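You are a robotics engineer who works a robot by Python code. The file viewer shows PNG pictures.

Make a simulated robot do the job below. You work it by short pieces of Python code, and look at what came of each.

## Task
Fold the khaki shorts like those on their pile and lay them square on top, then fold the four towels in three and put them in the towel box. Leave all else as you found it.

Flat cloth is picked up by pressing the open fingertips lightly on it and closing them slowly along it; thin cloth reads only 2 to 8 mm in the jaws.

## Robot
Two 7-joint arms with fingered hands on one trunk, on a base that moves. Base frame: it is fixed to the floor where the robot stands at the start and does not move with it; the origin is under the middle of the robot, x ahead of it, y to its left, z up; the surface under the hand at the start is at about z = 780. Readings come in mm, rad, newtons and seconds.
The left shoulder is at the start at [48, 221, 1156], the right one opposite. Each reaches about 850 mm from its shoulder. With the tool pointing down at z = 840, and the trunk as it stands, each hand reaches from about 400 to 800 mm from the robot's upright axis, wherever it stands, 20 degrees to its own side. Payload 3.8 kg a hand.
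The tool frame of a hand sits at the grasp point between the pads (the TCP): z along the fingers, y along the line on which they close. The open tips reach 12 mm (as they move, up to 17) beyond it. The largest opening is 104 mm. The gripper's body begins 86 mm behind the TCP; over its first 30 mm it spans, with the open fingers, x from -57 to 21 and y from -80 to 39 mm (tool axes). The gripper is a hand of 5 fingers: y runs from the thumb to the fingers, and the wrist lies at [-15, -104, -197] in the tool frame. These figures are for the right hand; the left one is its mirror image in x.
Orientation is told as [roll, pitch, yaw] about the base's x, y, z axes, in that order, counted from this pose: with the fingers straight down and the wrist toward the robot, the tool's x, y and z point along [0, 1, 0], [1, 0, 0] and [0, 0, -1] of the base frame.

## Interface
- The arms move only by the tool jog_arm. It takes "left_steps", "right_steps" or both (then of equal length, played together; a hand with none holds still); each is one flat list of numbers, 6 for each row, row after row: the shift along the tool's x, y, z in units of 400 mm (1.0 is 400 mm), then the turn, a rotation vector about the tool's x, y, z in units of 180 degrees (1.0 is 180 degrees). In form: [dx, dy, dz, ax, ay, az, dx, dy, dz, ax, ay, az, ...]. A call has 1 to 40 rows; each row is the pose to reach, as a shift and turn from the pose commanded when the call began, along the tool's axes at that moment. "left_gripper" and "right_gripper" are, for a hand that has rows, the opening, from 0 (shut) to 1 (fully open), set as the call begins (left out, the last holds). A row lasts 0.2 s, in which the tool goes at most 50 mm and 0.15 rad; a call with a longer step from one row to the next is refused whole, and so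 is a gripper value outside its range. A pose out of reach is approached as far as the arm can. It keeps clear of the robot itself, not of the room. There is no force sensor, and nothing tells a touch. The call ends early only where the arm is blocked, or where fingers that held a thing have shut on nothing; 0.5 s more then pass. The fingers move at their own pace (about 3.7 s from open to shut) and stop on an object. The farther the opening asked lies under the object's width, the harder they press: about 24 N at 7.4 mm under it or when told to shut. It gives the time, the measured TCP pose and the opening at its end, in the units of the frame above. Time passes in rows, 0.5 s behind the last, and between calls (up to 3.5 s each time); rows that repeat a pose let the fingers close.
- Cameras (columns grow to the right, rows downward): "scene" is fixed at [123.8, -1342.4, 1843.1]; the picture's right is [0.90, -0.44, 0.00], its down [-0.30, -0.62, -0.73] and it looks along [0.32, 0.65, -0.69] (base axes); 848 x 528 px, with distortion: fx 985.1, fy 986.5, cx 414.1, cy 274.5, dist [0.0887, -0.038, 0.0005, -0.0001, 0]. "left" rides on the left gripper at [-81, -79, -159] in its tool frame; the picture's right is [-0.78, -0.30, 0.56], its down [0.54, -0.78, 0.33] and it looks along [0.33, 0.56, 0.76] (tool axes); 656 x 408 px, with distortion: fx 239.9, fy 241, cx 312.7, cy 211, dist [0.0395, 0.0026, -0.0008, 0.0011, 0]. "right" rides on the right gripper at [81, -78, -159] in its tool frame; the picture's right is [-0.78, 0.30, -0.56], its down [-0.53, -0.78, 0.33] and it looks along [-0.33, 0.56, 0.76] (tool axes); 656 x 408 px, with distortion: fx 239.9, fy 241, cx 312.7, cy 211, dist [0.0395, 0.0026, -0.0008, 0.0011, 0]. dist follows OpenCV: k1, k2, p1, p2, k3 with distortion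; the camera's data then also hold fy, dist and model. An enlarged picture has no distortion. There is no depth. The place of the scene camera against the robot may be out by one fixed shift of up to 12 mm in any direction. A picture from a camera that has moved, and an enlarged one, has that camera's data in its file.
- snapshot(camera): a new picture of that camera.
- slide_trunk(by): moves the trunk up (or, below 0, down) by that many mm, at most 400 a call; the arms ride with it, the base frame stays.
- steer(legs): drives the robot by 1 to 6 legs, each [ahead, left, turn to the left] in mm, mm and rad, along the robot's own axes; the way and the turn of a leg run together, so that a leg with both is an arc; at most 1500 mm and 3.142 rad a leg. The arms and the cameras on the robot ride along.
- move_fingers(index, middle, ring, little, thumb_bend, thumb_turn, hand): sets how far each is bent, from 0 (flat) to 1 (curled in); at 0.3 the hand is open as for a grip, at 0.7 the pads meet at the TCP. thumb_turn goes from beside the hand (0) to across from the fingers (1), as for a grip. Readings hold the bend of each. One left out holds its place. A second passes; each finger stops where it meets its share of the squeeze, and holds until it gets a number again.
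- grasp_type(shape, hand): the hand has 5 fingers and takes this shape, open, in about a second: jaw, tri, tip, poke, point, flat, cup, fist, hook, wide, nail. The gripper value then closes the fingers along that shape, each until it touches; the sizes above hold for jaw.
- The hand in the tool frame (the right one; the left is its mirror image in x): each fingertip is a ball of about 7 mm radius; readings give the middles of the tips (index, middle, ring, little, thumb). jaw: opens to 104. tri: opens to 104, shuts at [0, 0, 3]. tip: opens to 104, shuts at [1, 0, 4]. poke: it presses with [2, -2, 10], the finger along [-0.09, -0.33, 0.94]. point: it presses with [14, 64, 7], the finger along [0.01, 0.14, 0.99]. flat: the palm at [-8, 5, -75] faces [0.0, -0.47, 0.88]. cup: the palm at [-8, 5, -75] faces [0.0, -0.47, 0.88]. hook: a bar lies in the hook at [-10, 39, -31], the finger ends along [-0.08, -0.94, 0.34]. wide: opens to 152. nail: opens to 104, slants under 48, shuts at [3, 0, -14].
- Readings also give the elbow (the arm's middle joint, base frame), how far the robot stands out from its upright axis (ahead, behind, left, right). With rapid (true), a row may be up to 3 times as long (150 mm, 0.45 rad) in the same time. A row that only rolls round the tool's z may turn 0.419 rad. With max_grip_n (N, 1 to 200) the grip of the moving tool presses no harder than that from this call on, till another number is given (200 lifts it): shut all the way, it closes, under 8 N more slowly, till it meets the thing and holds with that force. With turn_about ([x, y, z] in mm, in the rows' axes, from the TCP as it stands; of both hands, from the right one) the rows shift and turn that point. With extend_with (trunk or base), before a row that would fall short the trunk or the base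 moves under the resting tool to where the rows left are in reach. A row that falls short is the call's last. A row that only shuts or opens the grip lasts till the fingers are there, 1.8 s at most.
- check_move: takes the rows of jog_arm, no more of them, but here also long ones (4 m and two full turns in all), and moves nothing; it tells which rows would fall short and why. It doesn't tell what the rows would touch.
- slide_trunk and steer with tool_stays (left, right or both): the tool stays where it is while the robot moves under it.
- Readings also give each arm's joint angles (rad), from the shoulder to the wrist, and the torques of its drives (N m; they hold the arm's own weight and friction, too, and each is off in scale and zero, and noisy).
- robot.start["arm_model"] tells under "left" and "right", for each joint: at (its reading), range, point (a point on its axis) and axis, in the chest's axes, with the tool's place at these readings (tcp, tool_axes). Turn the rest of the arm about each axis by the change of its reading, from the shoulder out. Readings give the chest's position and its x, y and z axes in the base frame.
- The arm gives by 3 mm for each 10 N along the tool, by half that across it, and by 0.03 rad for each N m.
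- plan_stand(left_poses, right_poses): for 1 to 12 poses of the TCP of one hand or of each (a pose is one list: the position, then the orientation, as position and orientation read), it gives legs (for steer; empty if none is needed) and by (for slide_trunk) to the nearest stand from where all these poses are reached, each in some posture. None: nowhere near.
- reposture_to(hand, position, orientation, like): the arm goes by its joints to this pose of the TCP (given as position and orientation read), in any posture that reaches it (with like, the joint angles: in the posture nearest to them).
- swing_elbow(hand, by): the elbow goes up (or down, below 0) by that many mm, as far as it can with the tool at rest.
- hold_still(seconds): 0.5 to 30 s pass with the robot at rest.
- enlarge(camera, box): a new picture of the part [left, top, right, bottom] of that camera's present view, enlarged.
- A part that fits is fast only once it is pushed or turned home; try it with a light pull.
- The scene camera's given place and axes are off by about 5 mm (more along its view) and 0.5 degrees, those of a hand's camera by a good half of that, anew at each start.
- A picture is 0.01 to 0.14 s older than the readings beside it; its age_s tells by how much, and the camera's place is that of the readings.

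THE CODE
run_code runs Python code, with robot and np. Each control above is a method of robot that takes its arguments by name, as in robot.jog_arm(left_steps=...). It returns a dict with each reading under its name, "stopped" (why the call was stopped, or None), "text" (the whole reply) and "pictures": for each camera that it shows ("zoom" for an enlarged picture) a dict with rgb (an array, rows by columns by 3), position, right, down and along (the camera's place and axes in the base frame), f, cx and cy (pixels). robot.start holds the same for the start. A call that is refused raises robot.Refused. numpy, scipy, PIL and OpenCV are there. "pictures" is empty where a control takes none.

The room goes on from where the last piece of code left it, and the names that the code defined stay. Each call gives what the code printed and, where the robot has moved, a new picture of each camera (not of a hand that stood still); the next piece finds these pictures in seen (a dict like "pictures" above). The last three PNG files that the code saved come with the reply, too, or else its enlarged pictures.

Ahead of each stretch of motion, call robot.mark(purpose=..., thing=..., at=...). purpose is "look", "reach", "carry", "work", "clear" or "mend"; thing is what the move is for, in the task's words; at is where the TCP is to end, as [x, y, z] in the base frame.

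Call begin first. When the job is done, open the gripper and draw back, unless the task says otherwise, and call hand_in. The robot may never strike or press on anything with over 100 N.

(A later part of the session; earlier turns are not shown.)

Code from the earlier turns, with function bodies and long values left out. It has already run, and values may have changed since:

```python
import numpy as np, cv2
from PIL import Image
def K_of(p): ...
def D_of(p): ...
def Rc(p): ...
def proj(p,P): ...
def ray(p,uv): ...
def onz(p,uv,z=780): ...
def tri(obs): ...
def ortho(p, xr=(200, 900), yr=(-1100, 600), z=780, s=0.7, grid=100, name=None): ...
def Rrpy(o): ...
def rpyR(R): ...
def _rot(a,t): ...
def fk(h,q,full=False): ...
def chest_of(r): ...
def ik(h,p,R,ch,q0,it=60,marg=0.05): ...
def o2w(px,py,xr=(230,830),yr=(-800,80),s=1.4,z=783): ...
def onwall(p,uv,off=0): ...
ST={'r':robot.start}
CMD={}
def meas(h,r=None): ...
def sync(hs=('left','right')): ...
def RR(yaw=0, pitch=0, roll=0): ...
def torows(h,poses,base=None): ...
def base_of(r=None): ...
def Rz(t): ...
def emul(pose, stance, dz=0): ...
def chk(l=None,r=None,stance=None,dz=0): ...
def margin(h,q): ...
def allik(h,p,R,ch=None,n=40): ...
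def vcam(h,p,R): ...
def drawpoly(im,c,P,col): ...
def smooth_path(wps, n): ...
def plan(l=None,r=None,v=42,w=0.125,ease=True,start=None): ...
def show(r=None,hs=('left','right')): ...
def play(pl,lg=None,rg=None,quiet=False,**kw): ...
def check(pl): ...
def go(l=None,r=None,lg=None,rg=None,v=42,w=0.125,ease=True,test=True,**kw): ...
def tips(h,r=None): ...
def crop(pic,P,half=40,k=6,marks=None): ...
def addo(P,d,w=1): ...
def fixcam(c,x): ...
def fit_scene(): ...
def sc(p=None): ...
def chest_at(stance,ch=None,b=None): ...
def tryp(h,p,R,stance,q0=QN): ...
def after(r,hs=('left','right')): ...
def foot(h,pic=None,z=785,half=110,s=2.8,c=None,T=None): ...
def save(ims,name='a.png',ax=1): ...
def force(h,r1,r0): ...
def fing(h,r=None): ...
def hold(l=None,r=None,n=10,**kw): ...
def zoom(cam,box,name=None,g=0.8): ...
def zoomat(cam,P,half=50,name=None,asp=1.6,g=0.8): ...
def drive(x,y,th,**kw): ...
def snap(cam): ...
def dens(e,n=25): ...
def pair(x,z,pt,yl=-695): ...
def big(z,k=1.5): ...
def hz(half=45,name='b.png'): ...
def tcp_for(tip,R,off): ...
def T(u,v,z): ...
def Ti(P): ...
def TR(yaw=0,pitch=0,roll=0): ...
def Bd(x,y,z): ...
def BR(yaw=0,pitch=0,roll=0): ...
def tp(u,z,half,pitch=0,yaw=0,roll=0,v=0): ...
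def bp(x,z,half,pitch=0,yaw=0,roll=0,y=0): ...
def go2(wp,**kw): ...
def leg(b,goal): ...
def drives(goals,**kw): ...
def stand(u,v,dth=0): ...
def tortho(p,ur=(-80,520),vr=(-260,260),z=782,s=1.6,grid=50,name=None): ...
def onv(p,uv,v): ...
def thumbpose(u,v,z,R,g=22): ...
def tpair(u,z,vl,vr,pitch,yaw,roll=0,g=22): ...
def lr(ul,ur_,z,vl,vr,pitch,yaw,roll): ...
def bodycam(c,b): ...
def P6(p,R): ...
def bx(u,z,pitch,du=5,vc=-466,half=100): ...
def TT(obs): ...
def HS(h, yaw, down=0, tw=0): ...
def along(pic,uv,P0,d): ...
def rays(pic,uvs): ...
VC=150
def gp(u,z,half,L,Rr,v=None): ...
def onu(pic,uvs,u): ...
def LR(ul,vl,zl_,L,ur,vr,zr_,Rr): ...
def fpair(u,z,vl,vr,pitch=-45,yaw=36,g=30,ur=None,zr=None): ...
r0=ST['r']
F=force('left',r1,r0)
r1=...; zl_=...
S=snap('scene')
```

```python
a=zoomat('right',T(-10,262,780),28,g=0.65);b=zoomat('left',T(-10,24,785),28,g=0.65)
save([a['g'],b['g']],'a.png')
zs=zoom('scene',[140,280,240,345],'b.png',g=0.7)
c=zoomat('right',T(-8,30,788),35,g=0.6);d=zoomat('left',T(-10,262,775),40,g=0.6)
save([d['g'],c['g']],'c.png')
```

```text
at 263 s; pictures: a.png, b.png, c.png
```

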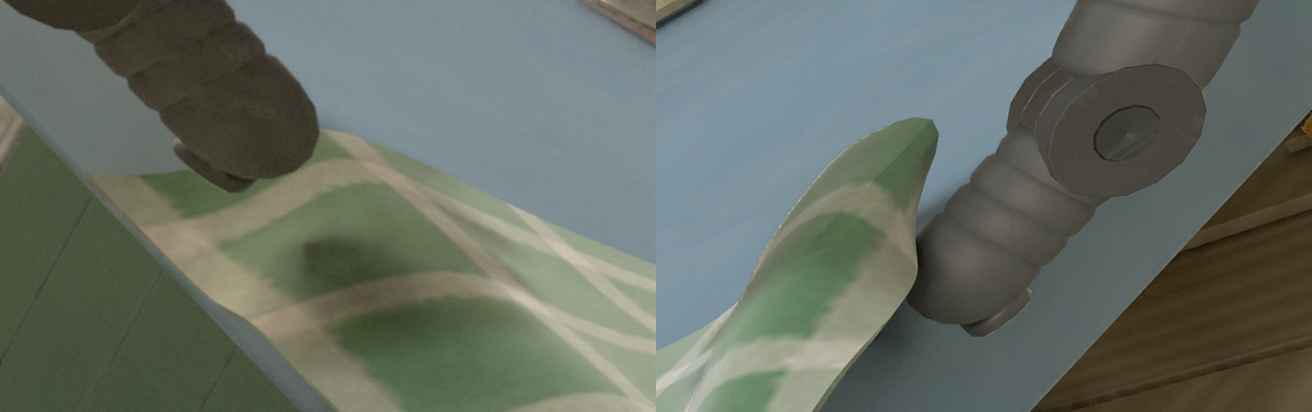

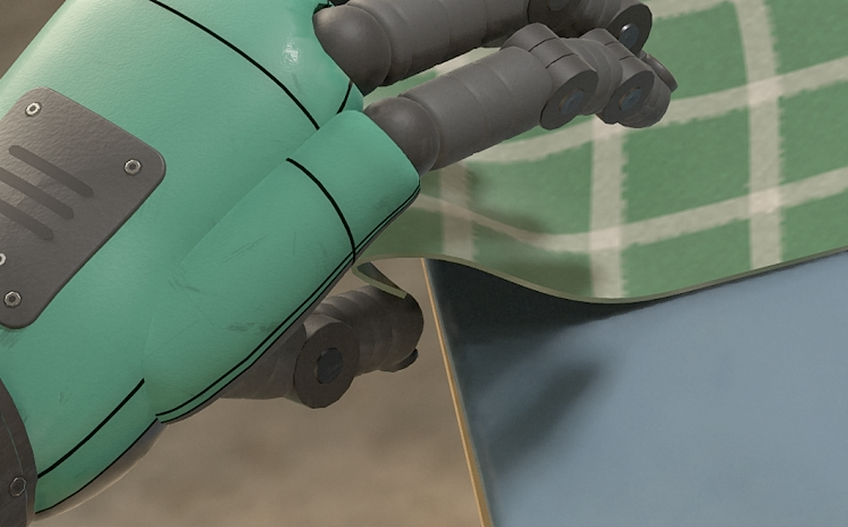

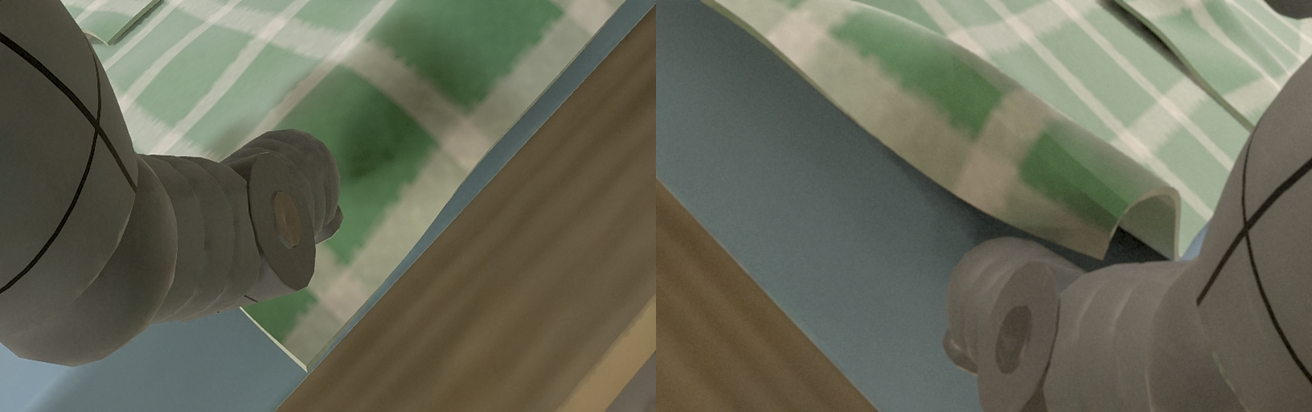

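```python
def tp2(u,z,g=31,dl=-2.5,vl=263,vr=24,pitch=-45,yaw=36): return thumbpose(u,vl,z+dl,TR(-yaw,pitch,0),g),thumbpose(u,vr,z,TR(yaw,pitch,0),g)
robot.mark(purpose='mend',thing='green towel',at=list(T(5,VC,773)))
go2([tp2(-36,778),tp2(-38,753),tp2(-26,749.5),tp2(-13,749)],v=[14,14,10,8])
print(Ti(tips('left')).round(1)[[0,4]],Ti(tips('right')).round(1)[[0,4]])
hz(60)
a=zoomat('right',T(-10,262,770),32,g=0.65);b=zoomat('left',T(-10,24,770),32,g=0.65)
save([b['g'],a['g']][::-1],'a.png')
```

```text
left [311.1 -31.  769.9] [  0.  -44.9 -42.8] err [ 1.3 -0.2 -0.6] w 47.2 q [-0.43  0.7  -0.34  2.12  0.1   0.12  0.25] elb [-76. 322. 945.]
right [ 284.7 -244.6  772.6] [ -0.2 -45.   29.4] err [ 0.5  0.4 -0.4] w 47.2 q [-0.56  0.38 -0.06  2.12  1.91 -0.37 -1.72] elb [-210. -398.  925.]
t 265.1 base [-70.1, -84.0, -0.11] chest [-62.8, -84.8, 1159.1] stopped None
[[ 19.9 231.8 788.3]
 [-12.1 262.7 745.7]] [[ 19.3  54.8 790.9]
 [-13.1  23.6 747.8]]
at 265 s; pictures: scene, right, left, b.png, a.png
```

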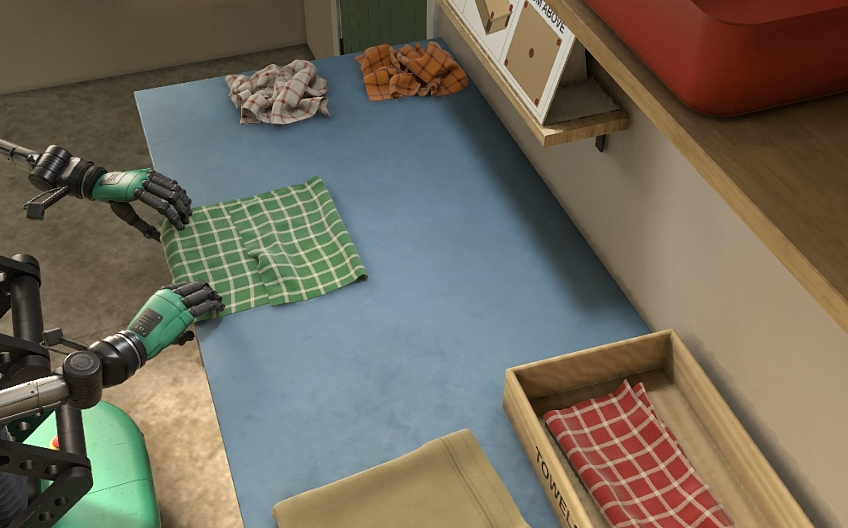

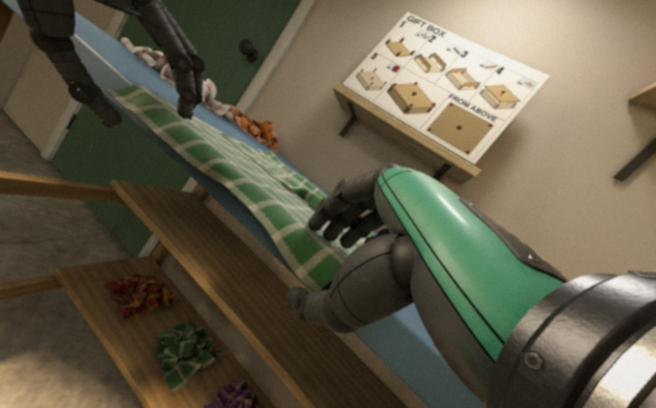

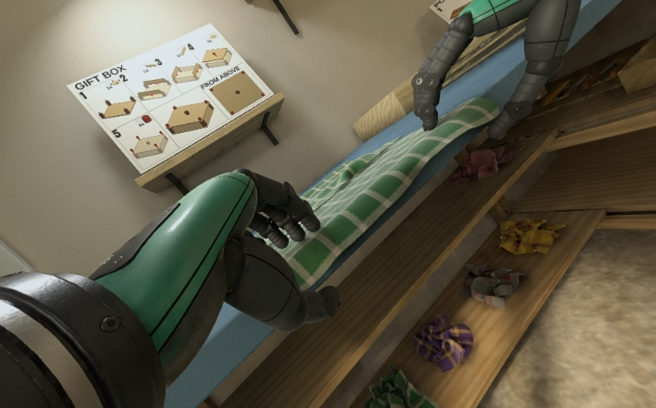

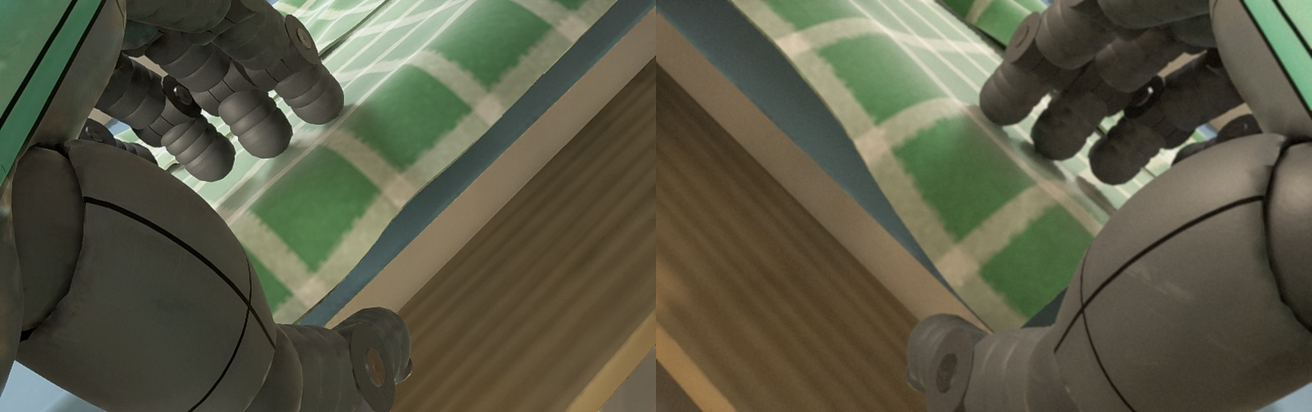

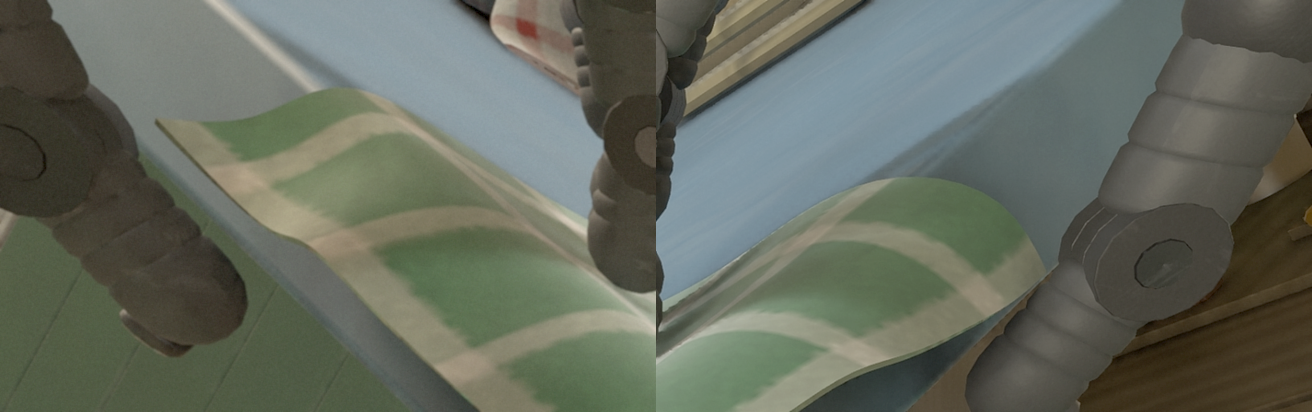

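```python
hl=zoomat('left',meas('left')[0],60);hr=zoomat('right',meas('right')[0],60)
print('L s1',TT([(a,(255,212)),(hl,(322,288))]),'L s2',TT([(a,(312,247)),(hl,(412,193))]))
print('R s1',TT([(b,(350,310)),(hr,(278,262))]),'R s2',TT([(b,(215,365)),(hr,(200,150))]),'corner',TT([(b,(392,270)),(hr,(365,330))]))
print('thumbs',TT([(a,(190,290)),(hl,(380,345))]),TT([(b,(360,395)),(hr,(282,352))]))
```

```text
L s1 ([-15.3, 266.4, 764.5], [0.5, 0.5]) L s2 ([-22.8, 240.9, 769.3], [0.1, 0.1])
R s1 ([-11.2, 35.1, 759.0], [1.6, 1.6]) R s2 ([-11.7, 64.7, 766.5], [0.6, 0.6]) corner ([-3.8, 12.2, 757.2], [2.9, 2.9])
thumbs ([-18.7, 265.0, 749.0], [0.2, 0.2]) ([1.4, 23.6, 740.3], [0.2, 0.2])
at 265 s; pictures: 550_zoom.png, 551_zoom.png
```

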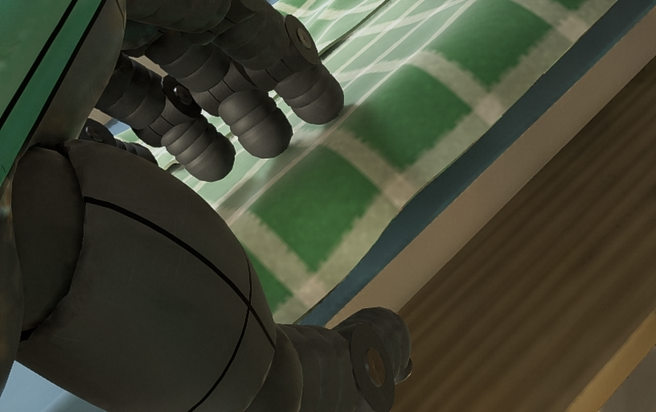

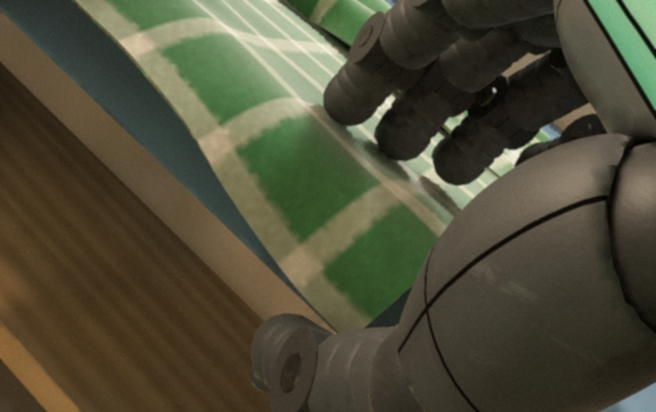

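```python
r0=ST['r']
go2([fpair(10,793,242,46,zr=795),fpair(-4,792,249,39,zr=794),fpair(-5,786.5,249,39,zr=789.3)],v=[10,10,5])
for h in ('left','right'): print(h,force(h,ST['r'],r0).round(1))
print(Ti(tips('left')).round(1),Ti(tips('right')).round(1))
hz(60)
a=zoomat('right',T(-15,262,772),32,g=0.65);b=zoomat('left',T(-15,24,772),32,g=0.65)
save([a['g'],b['g']],'a.png')
```

```text
left [289.7 -12.1 767.6] [  0.1 -45.  -42.9] err [ 1.2 -0.2  0.2] w 47.6 q [-0.55  0.73 -0.27  2.14  0.1   0.18  0.24] elb [-95. 331. 963.]
right [ 260.  -257.6  771.9] [  0.  -45.2  29.2] err [ 0.8 -0.3  1.7] w 47.6 q [-0.65  0.32  0.02  2.15  1.96 -0.46 -1.8 ] elb [-232. -382.  937.]
t 266.7 base [-70.1, -84.0, -0.11] chest [-63.1, -84.7, 1159.2] stopped None
left [ 1.8 -0.3  1. ]
right [3.1 1.1 1.4]
[[ -3.6 248.1 786. ]
 [  7.9 262.1 787.1]
 [ 14.5 276.8 789.5]
 [ 18.3 293.4 799.6]
 [-35.6 278.9 743.4]] [[ -3.2  39.4 790.2]
 [  7.4  26.3 792.1]
 [ 14.8  11.2 793.9]
 [ 17.4  -6.1 804.7]
 [-36.    7.9 747. ]]
at 267 s; pictures: scene, right, left, b.png, a.png
```

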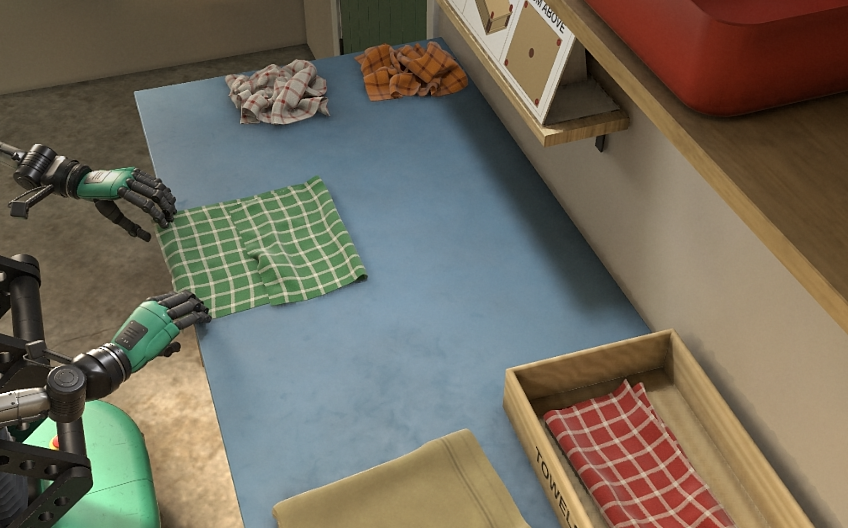

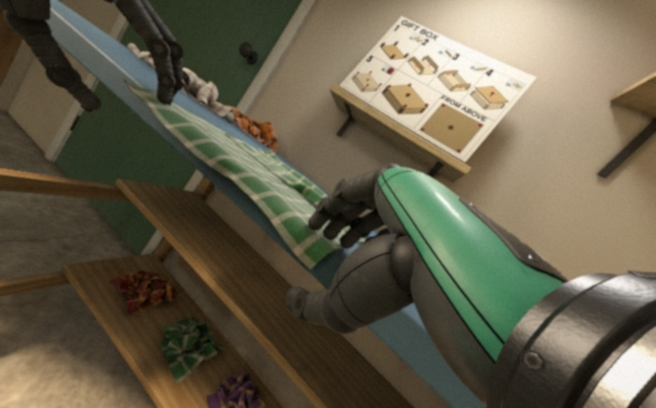

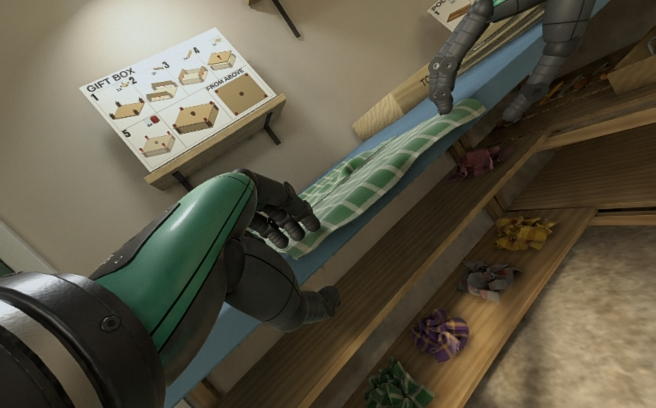

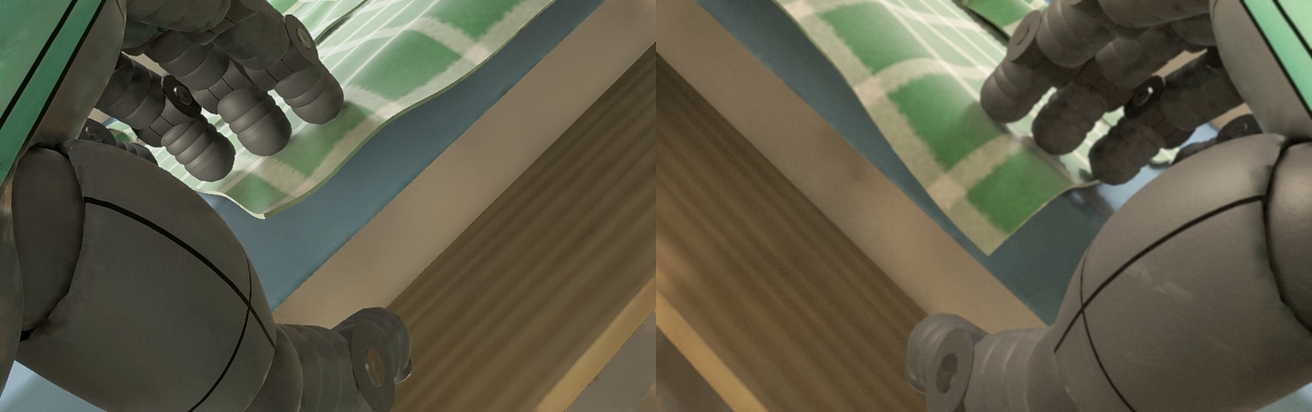

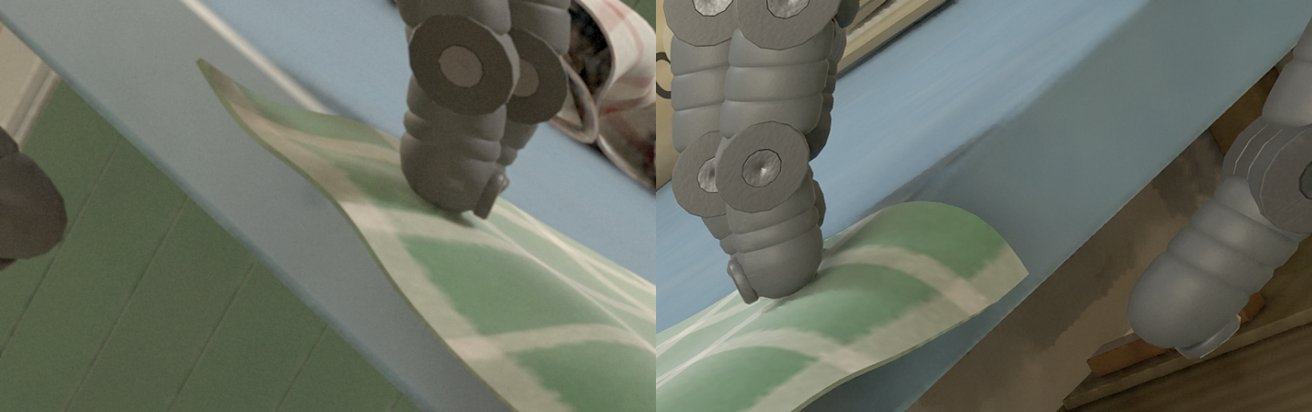

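```python
hl=zoomat('left',meas('left')[0],60);hr=zoomat('right',meas('right')[0],60)
print('R corner',TT([(b,(372,273)),(hr,(333,255))]),'s1',TT([(b,(322,315)),(hr,(272,193))]),'s2',TT([(b,(222,365)),(hr,(205,103))]))
print('L corner',TT([(a,(200,60)),(hl,(263,216))]))
# table face, seen by the right camera: lower edge of the face
print(onu(hr,[(250,215),(380,318),(20,5)],-3).round())
print(onu(hr,[(333,255),(272,193),(205,103)],-18).round())
save([hr['g']],'a.png')
```

```text
R corner ([-8.2, 14.7, 758.6], [1.5, 1.5]) s1 ([-12.0, 35.5, 760.8], [1.7, 1.7]) s2 ([-14.3, 63.1, 766.9], [1.8, 1.8])
L corner ([-29.9, 281.8, 780.4], [0.8, 0.8])
[[ -3.  39. 751.]
 [ -3.  -3. 755.]
 [ -3. 132. 749.]]
[[-18.  13. 764.]
 [-18.  34. 765.]
 [-18.  61. 770.]]
at 267 s; pictures: a.png
```

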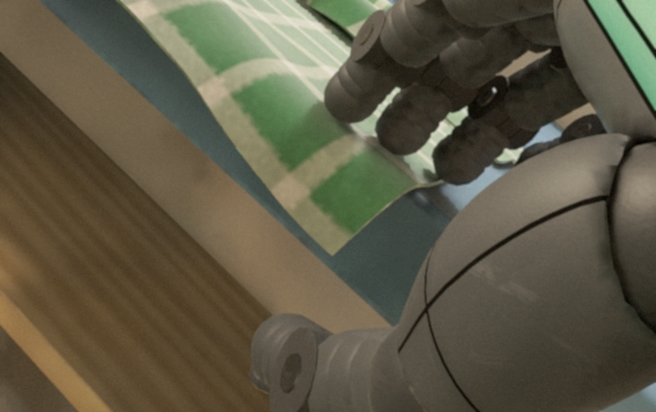

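```python
zs=zoom('scene',[140,295,240,365],'b.png',g=0.7)
print(TT([(b,(105,165)),(hr,(368,38))]),TT([(a,(458,65)),(hl,(296,38))]))
for h in ('left','right'):
    X=tri([(b,(105,165)),(hr,(368,38))])[0] if h=='right' else tri([(a,(458,65)),(hl,(296,38))])[0]
    p,R=meas(h);print(h,(R.T@(X-p)).round(1))
```

```text
([0.0, 43.5, 803.4], [2.7, 2.7]) ([-18.4, 248.6, 804.5], [1.3, 1.3])
left [-14.8  34.4 -17.8]
right [ 7.3 43.1 -1.2]
at 267 s; pictures: b.png
```

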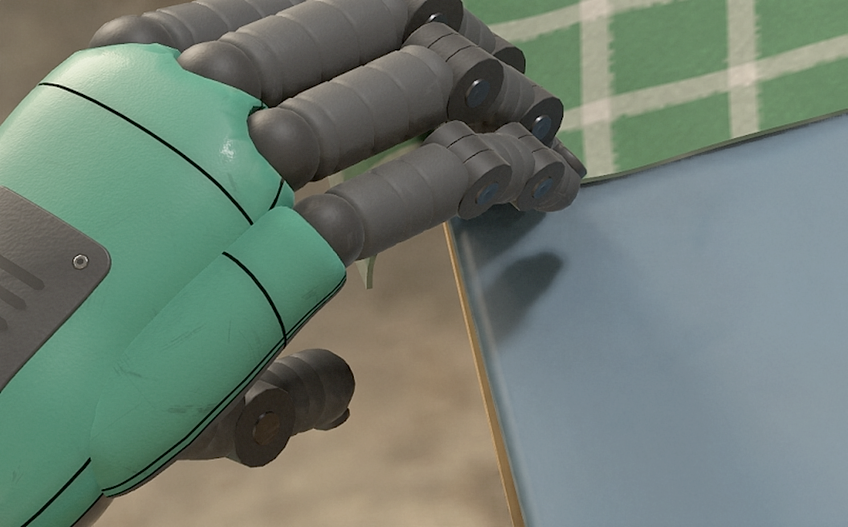

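```python
Rl,Rr=TR(-36,-45,0),TR(36,-45,0)
def lin(pts,n):
    pts=np.array(pts,float);return pts
rt=[(-30,16,750),(-20,26,749.5),(-12,31,749),(-12,31,752),(-14,31,757),(-17,31,762),(-20,31,768),(-22,31,774),(-22,30,779),(-18,29,783),(-15,28,785)]
right=[thumbpose(u,v,z,Rr,31) for u,v,z in rt]
gs=[26,22.5,19.5,17.5]+[17.5]*7
left=[(tcp_for(T(-5,249,787.5),Rl,[-6,g,3]),Rl) for g in gs]
play({'left':left,'right':right},lg=0.2)
fing('left')
print(Ti(tips('left')).round(1)[[0,4]],Ti(tips('right')).round(1)[[0,4]])
hz(50)
a=zoomat('right',T(-15,262,776),32,g=0.65);b=zoomat('left',T(-15,24,785),32,g=0.65)
save([a['g'],b['g']],'a.png')
```

```text
!! stopped in row 9 (left hand): the held thing left the tool; the commanded pose is now the measured one ['stopped in row 9 (left hand): the held thing left the tool; the commanded pose is now the measured one']
left [296.5 -18.1 776.9] [  0.1 -44.9 -42.8] err [ 1.5 -0.2 -0.3] w 20.7 q [-0.52  0.73 -0.28  2.16  0.11  0.14  0.25] elb [-90. 330. 960.]
right [ 277.  -236.4  798.2] [  0.2 -45.   29.1] err [ -5.7   4.4 -10.8] w 46.8 q [-0.6   0.45 -0.08  2.23  1.82 -0.29 -1.59] elb [-217. -415.  938.]
t 268.8 base [-70.1, -84.0, -0.11] chest [-62.9, -84.9, 1159.2] stopped stopped in row 9 (left hand): the held thing left the tool; the commanded pose is now the measured one
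  left w 20.7 bend [0.63, 0.61, 0.62, 0.62, 0.62, 1.0] tips [[-6, 17, 4], [11, 19, 4], [28, 19, 0], [43, 19, -12], [0, -18, 3]]
[[ -2.9 248.2 786. ]
 [-19.7 268.2 762.1]] [[ 11.3  62.5 816.5]
 [-21.8  30.9 773.4]]
at 269 s; pictures: scene, right, left, b.png, a.png
```

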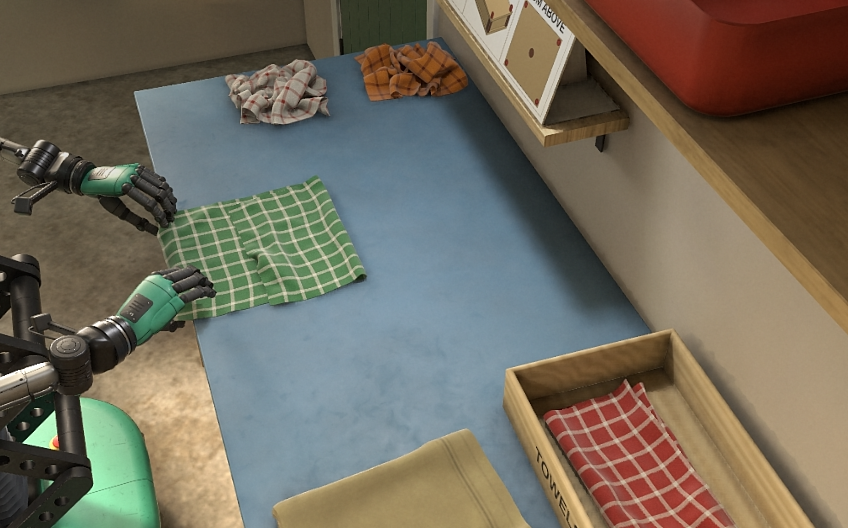

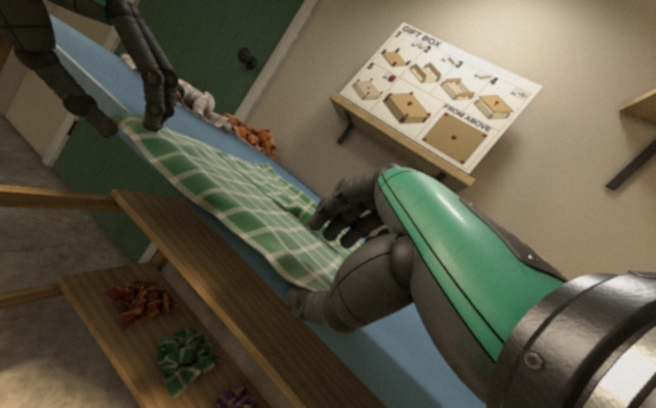

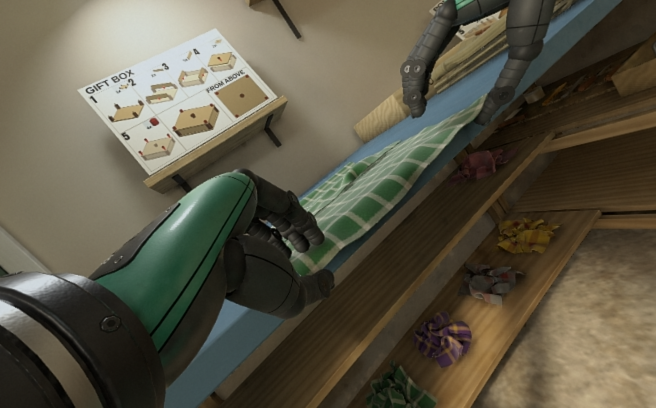

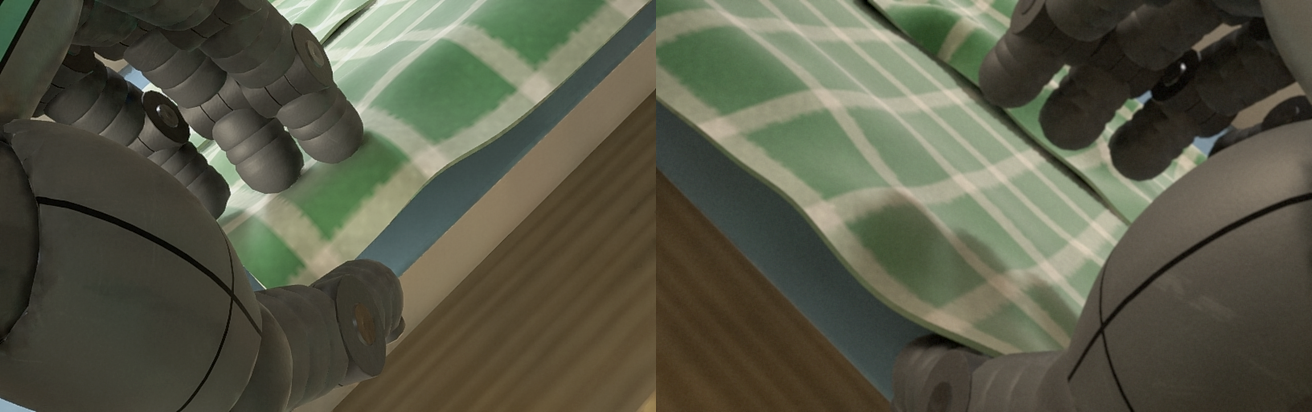

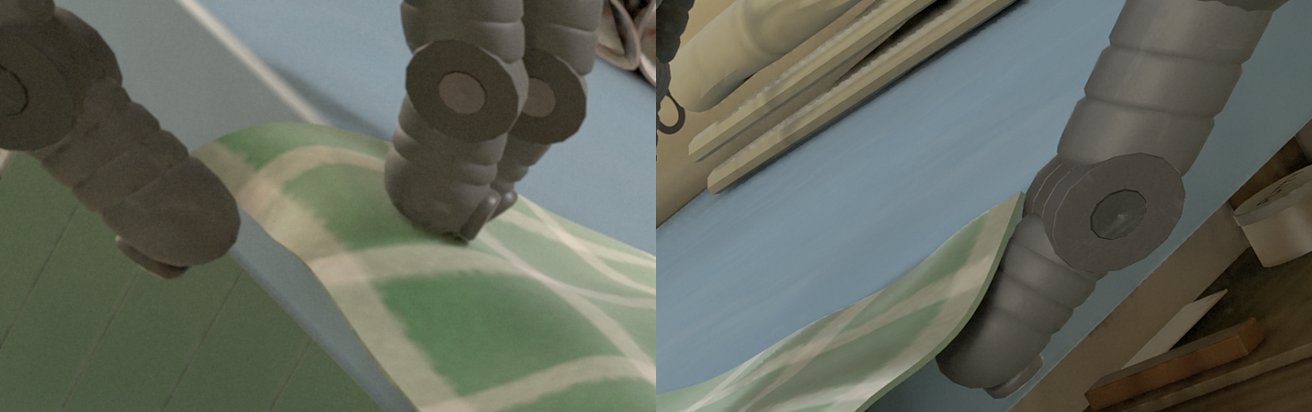

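```python
sync()
pR=CMD['right'][0];dv=T(0,1,0)-T(0,0,0)
left=[(tcp_for(T(-5,249,789),Rl,[-6,g,3]),Rl) for g in (17.5,19,21.5,24,27,30)]
left+=[thumbpose(u,v,z,Rl,31) for u,v,z in [(-30,272,747),(-20,262,747),(-12,256,746.5),(-12,256,749.5),(-14,256,754.5),(-17,256,759.5),(-20,256,765.5),(-22,256,771.5)]]
right=[(pR-dv*min(9,1.5*(i+1))+[0,0,min(1.5,0.3*i)],Rr) for i in range(len(left))]
play({'left':left,'right':right},lg=0.45,rg=0)
fing('right')
print(Ti(tips('left')).round(1)[[0,4]],Ti(tips('right')).round(1)[[0,4]])
hz(50)
a=zoomat('right',T(-15,262,776),32,g=0.65);b=zoomat('left',T(-15,24,790),32,g=0.65)
save([a['g'],b['g']],'a.png')
```

```text
left [299.4 -37.  795.6] [ -0.  -44.9 -42.9] err [-0.6 -0.4  0.1] w 46.0 q [-0.49  0.7  -0.3   2.22  0.1   0.05  0.24] elb [-88. 324. 952.]
right [ 275.6 -245.8  799.7] [  0.3 -44.9  29. ] err [-0.3 -0.5  0. ] w 0.0 q [-0.61  0.44 -0.04  2.23  1.85 -0.32 -1.59] elb [-219. -415.  940.]
t 272.1 base [-70.1, -84.0, -0.11] chest [-63.0, -84.9, 1159.2] stopped None
  right w 0.0 bend [0.7, 0.72, 0.72, 0.72, 0.68, 1.0] tips [[6, 2, 4], [-12, 1, 5], [-27, -1, 1], [-43, 1, -13], [0, -11, 3]]
[[ 10.  224.1 814.2]
 [-22.5 254.5 771.2]] [[ -5.6  40.7 798.6]
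 [ -9.6  30.7 789.9]]
at 272 s; pictures: scene, right, left, b.png, a.png
```

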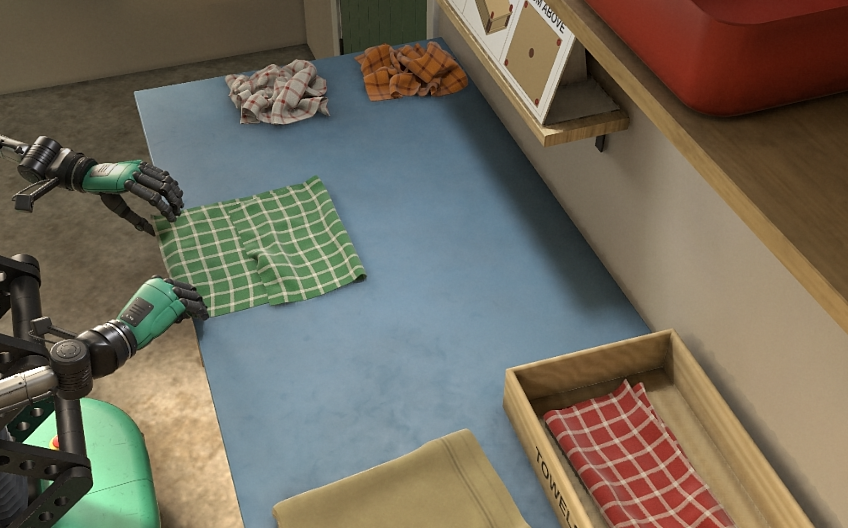

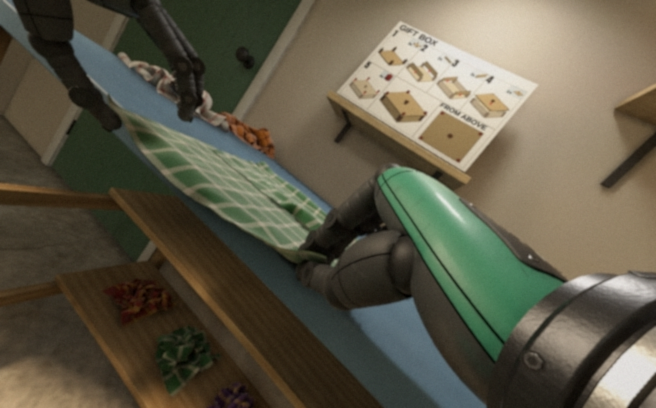

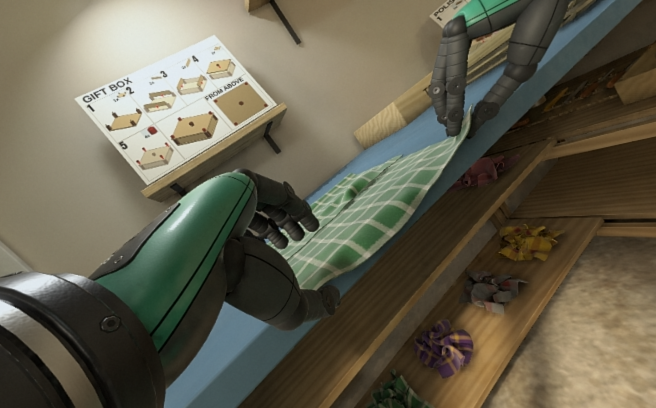

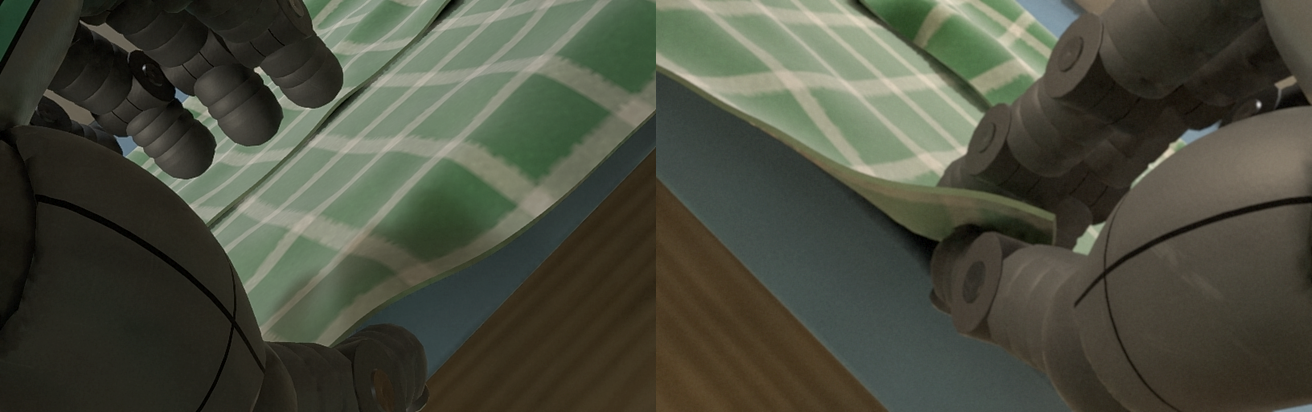

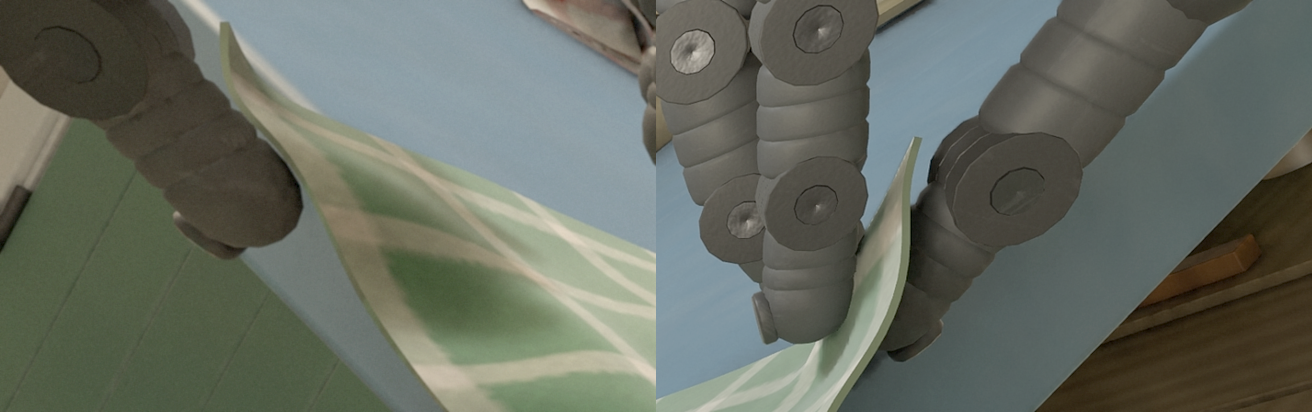

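```python
pL=CMD['left'][0];du=T(1,0,0)-T(0,0,0)
left=[(pL+dv*min(10,1.5*(i+1))+[0,0,min(4,0.6*i)],Rl) for i in range(9)]
play({'left':left},lg=0)
fing('left')
print(Ti(tips('left')).round(1)[[0,4]],Ti(meas('left')[0]).round(1),Ti(meas('right')[0]).round(1))
hz(50)
a=zoomat('right',T(-15,262,790),32,'a.png',g=0.65)
```

```text
left [301.4 -27.  799.6] [  0.  -44.9 -42.8] err [ 0.2 -0.3  0.1] w 0.0 q [-0.51  0.73 -0.27  2.23  0.12  0.06  0.26] elb [-87. 331. 959.]
t 274.4 base [-70.1, -84.0, -0.11] chest [-63.0, -84.8, 1159.2] stopped None
  left w 0.0 bend [0.67, 0.7, 0.71, 0.72, 0.7, 1.0] tips [[-6, 7, 5], [12, 4, 5], [28, 3, 0], [42, 2, -12], [0, -8, 5]]
[[ -2.9 244.  800.9]
 [ -6.9 255.1 790.5]] [[ -5.7 254.1 799.6]] [[ -5.4  33.8 799.7]]
at 275 s; pictures: scene, left, b.png, a.png
```

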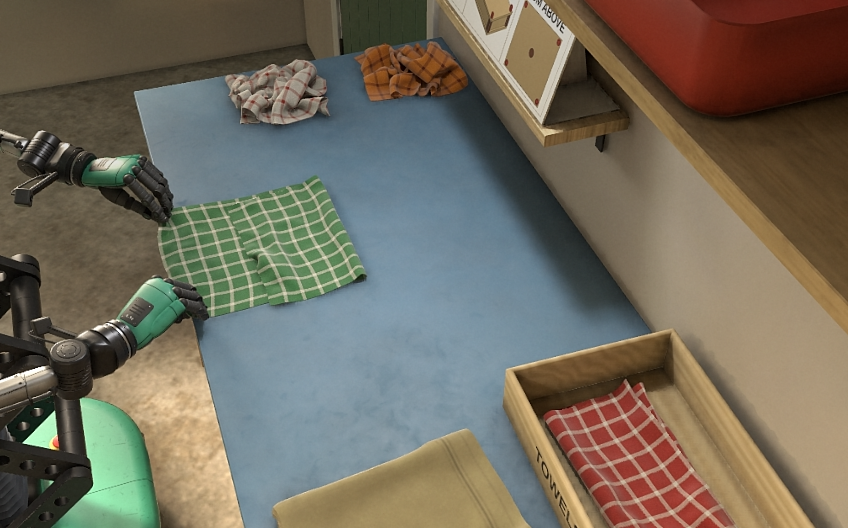

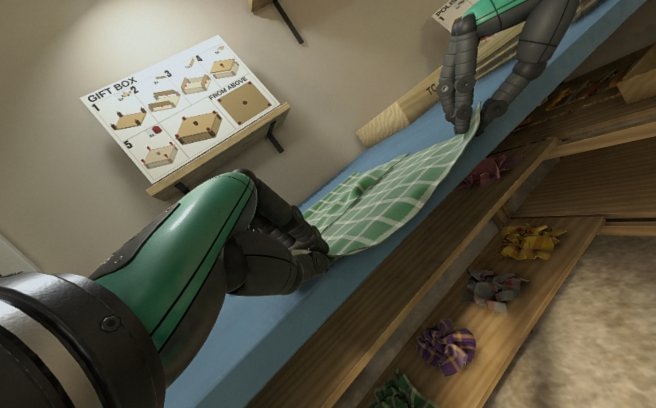

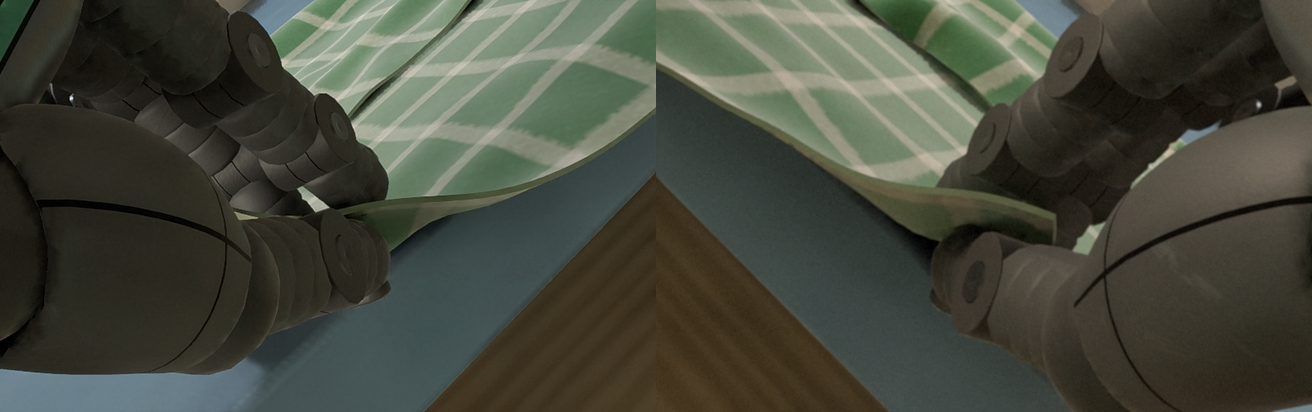

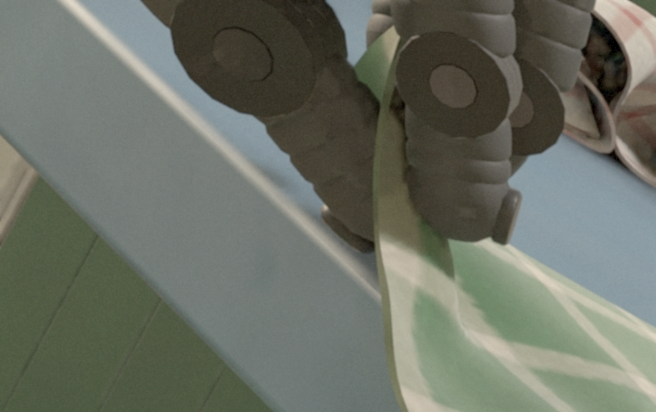

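```python
V=144
robot.mark(purpose='work',thing='green towel',at=list(T(222,V,809)))
go2([tp(44,846,111,-34,28,8,V),tp(106,890,113,-14,16,14,V),tp(166,860,114,2,8,16,V),tp(205,826,114,12,4,16,V),tp(222,810,114,16,2,15,V)],v=[28,28,26,20,12])
S=snap('scene');Image.fromarray(tortho(S,(-80,400),(-60,360),792,1.5,50)).save('c.png')
for h in ('left','right'): seen[h]=snap(h)
zr=zoom('right',[60,100,400,400],None,g=0.7)
zl=zoom('left',[270,60,656,400],None,g=0.7)
save([zl['g'],zr['g']],'b.png')
```

```text
left [528.5 -50.9 810.3] [-15.1  16.2  -9. ] err [ 0.5 -0.8  0.3] w 0.0 q [ 0.85  0.34 -0.59  1.37  0.67 -1.4   0.56] elb [213. 188. 958.]
right [ 501.3 -275.8  809.2] [15.  15.9 -4.6] err [ 0.3  0.7 -0.8] w 0.0 q [ 0.74  0.21 -0.32  1.39  0.48 -1.49  0.39] elb [ 131. -382.  934.]
t 278.8 base [-70.1, -84.0, -0.11] chest [-62.5, -84.9, 1159.0] stopped None
at 279 s; pictures: scene, right, left, c.png, b.png
```

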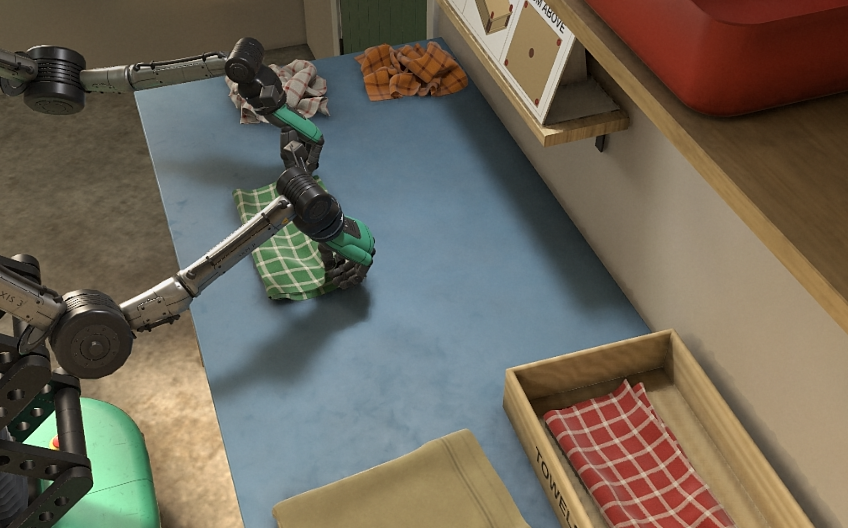

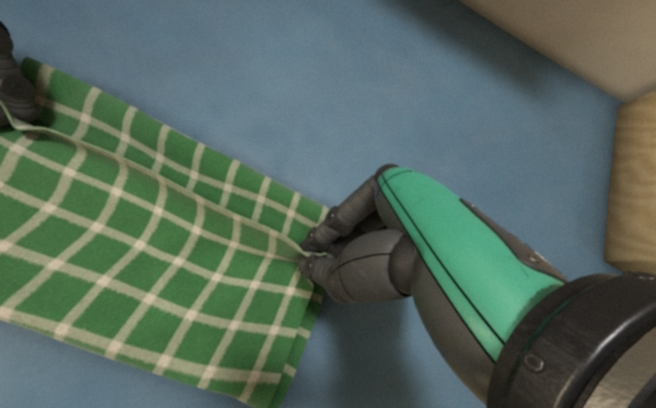

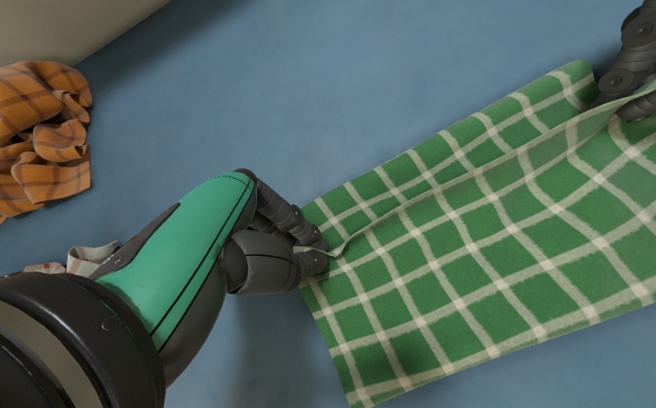

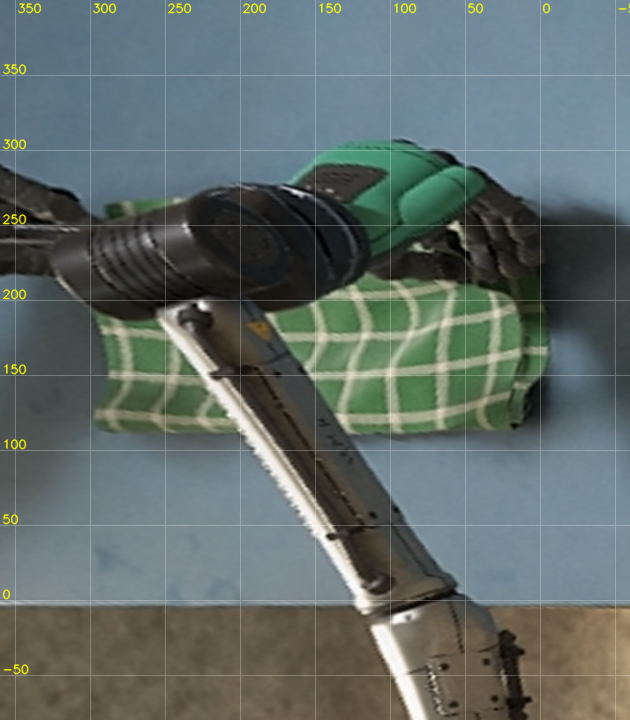

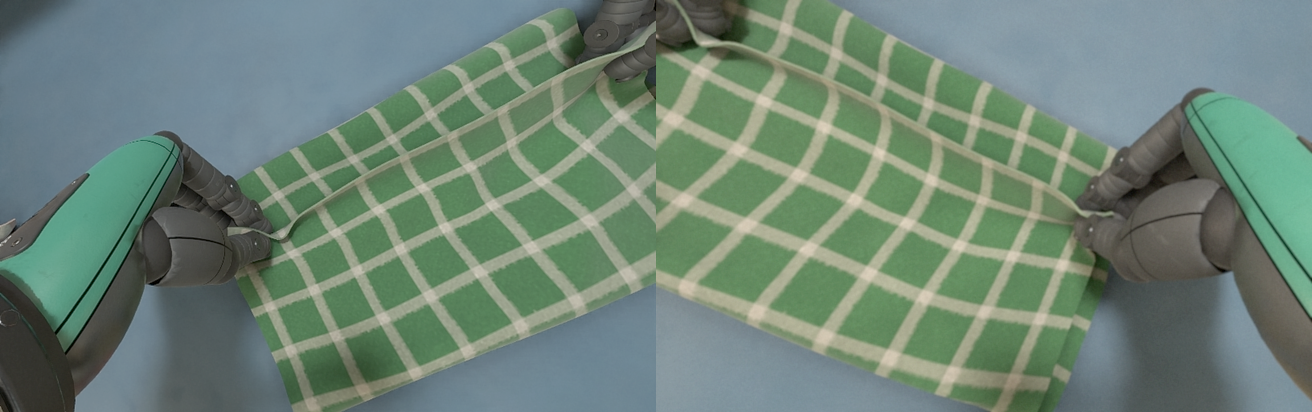

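```python
go2([tp(231,810,114,16,2,15,V)],v=6)
robot.mark(purpose='clear',thing='green towel',at=list(T(247,V,838)))
a,b=tp(234,816,114,12,3,13,V)
hold(l=a,r=b,n=4,lg=0.5,rg=0.5)
go2([lr(244,248,834,V+110,V-110,5,4,9),lr(244,250,836,V+100,V-100,0,5,5)],v=12)
S=snap('scene');Image.fromarray(tortho(S,(-80,400),(-60,360),792,1.5,50)).save('c.png')
for h in ('left','right'): seen[h]=snap(h)
save([tortho(seen[h],(80,330),(-30,320),792,1.8,25) for h in ('left','right')],'b.png')
```

```text
left [537.  -51.8 810. ] [-15.2  16.1  -9. ] err [ 0.1 -0.6  0. ] w 0.0 q [ 0.87  0.32 -0.59  1.31  0.67 -1.38  0.54] elb [217. 183. 963.]
right [ 509.9 -277.5  809.6] [15.  15.8 -4.6] err [-0.   0.1 -0.4] w 0.0 q [ 0.78  0.22 -0.35  1.34  0.51 -1.46  0.39] elb [ 138. -385.  942.]
t 280.3 base [-70.1, -84.0, -0.11] chest [-62.8, -84.9, 1159.7] stopped None
left [540.2 -52.  816.1] [-12.9  12.1  -9.9] err [ 0.3 -0.5  0.1] w 50.3 q [ 0.86  0.34 -0.61  1.38  0.62 -1.36  0.54] elb [214. 188. 961.]
right [ 513.2 -277.7  815.3] [12.9 12.2 -3.8] err [ 0.3  0.2 -0.7] w 51.9 q [ 0.76  0.24 -0.37  1.4   0.48 -1.44  0.38] elb [ 134. -388.  939.]
t 281.7 base [-70.1, -84.0, -0.11] chest [-62.6, -84.9, 1159.7] stopped None
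left [548.6 -66.9 836.5] [ -4.8  -0.3 -11.9] err [ 0.4 -0.3  0.5] w 50.3 q [ 0.83  0.36 -0.68  1.53  0.42 -1.28  0.58] elb [208. 193. 955.]
right [ 530.8 -266.1  836. ] [ 5.1  0.  -1.8] err [ 0.3 -0.2  0. ] w 51.9 q [ 0.73  0.25 -0.45  1.52  0.32 -1.32  0.39] elb [ 126. -389.  932.]
t 282.9 base [-70.1, -84.0, -0.11] chest [-62.9, -84.8, 1159.7] stopped None
at 283 s; pictures: scene, right, left, c.png, b.png
```

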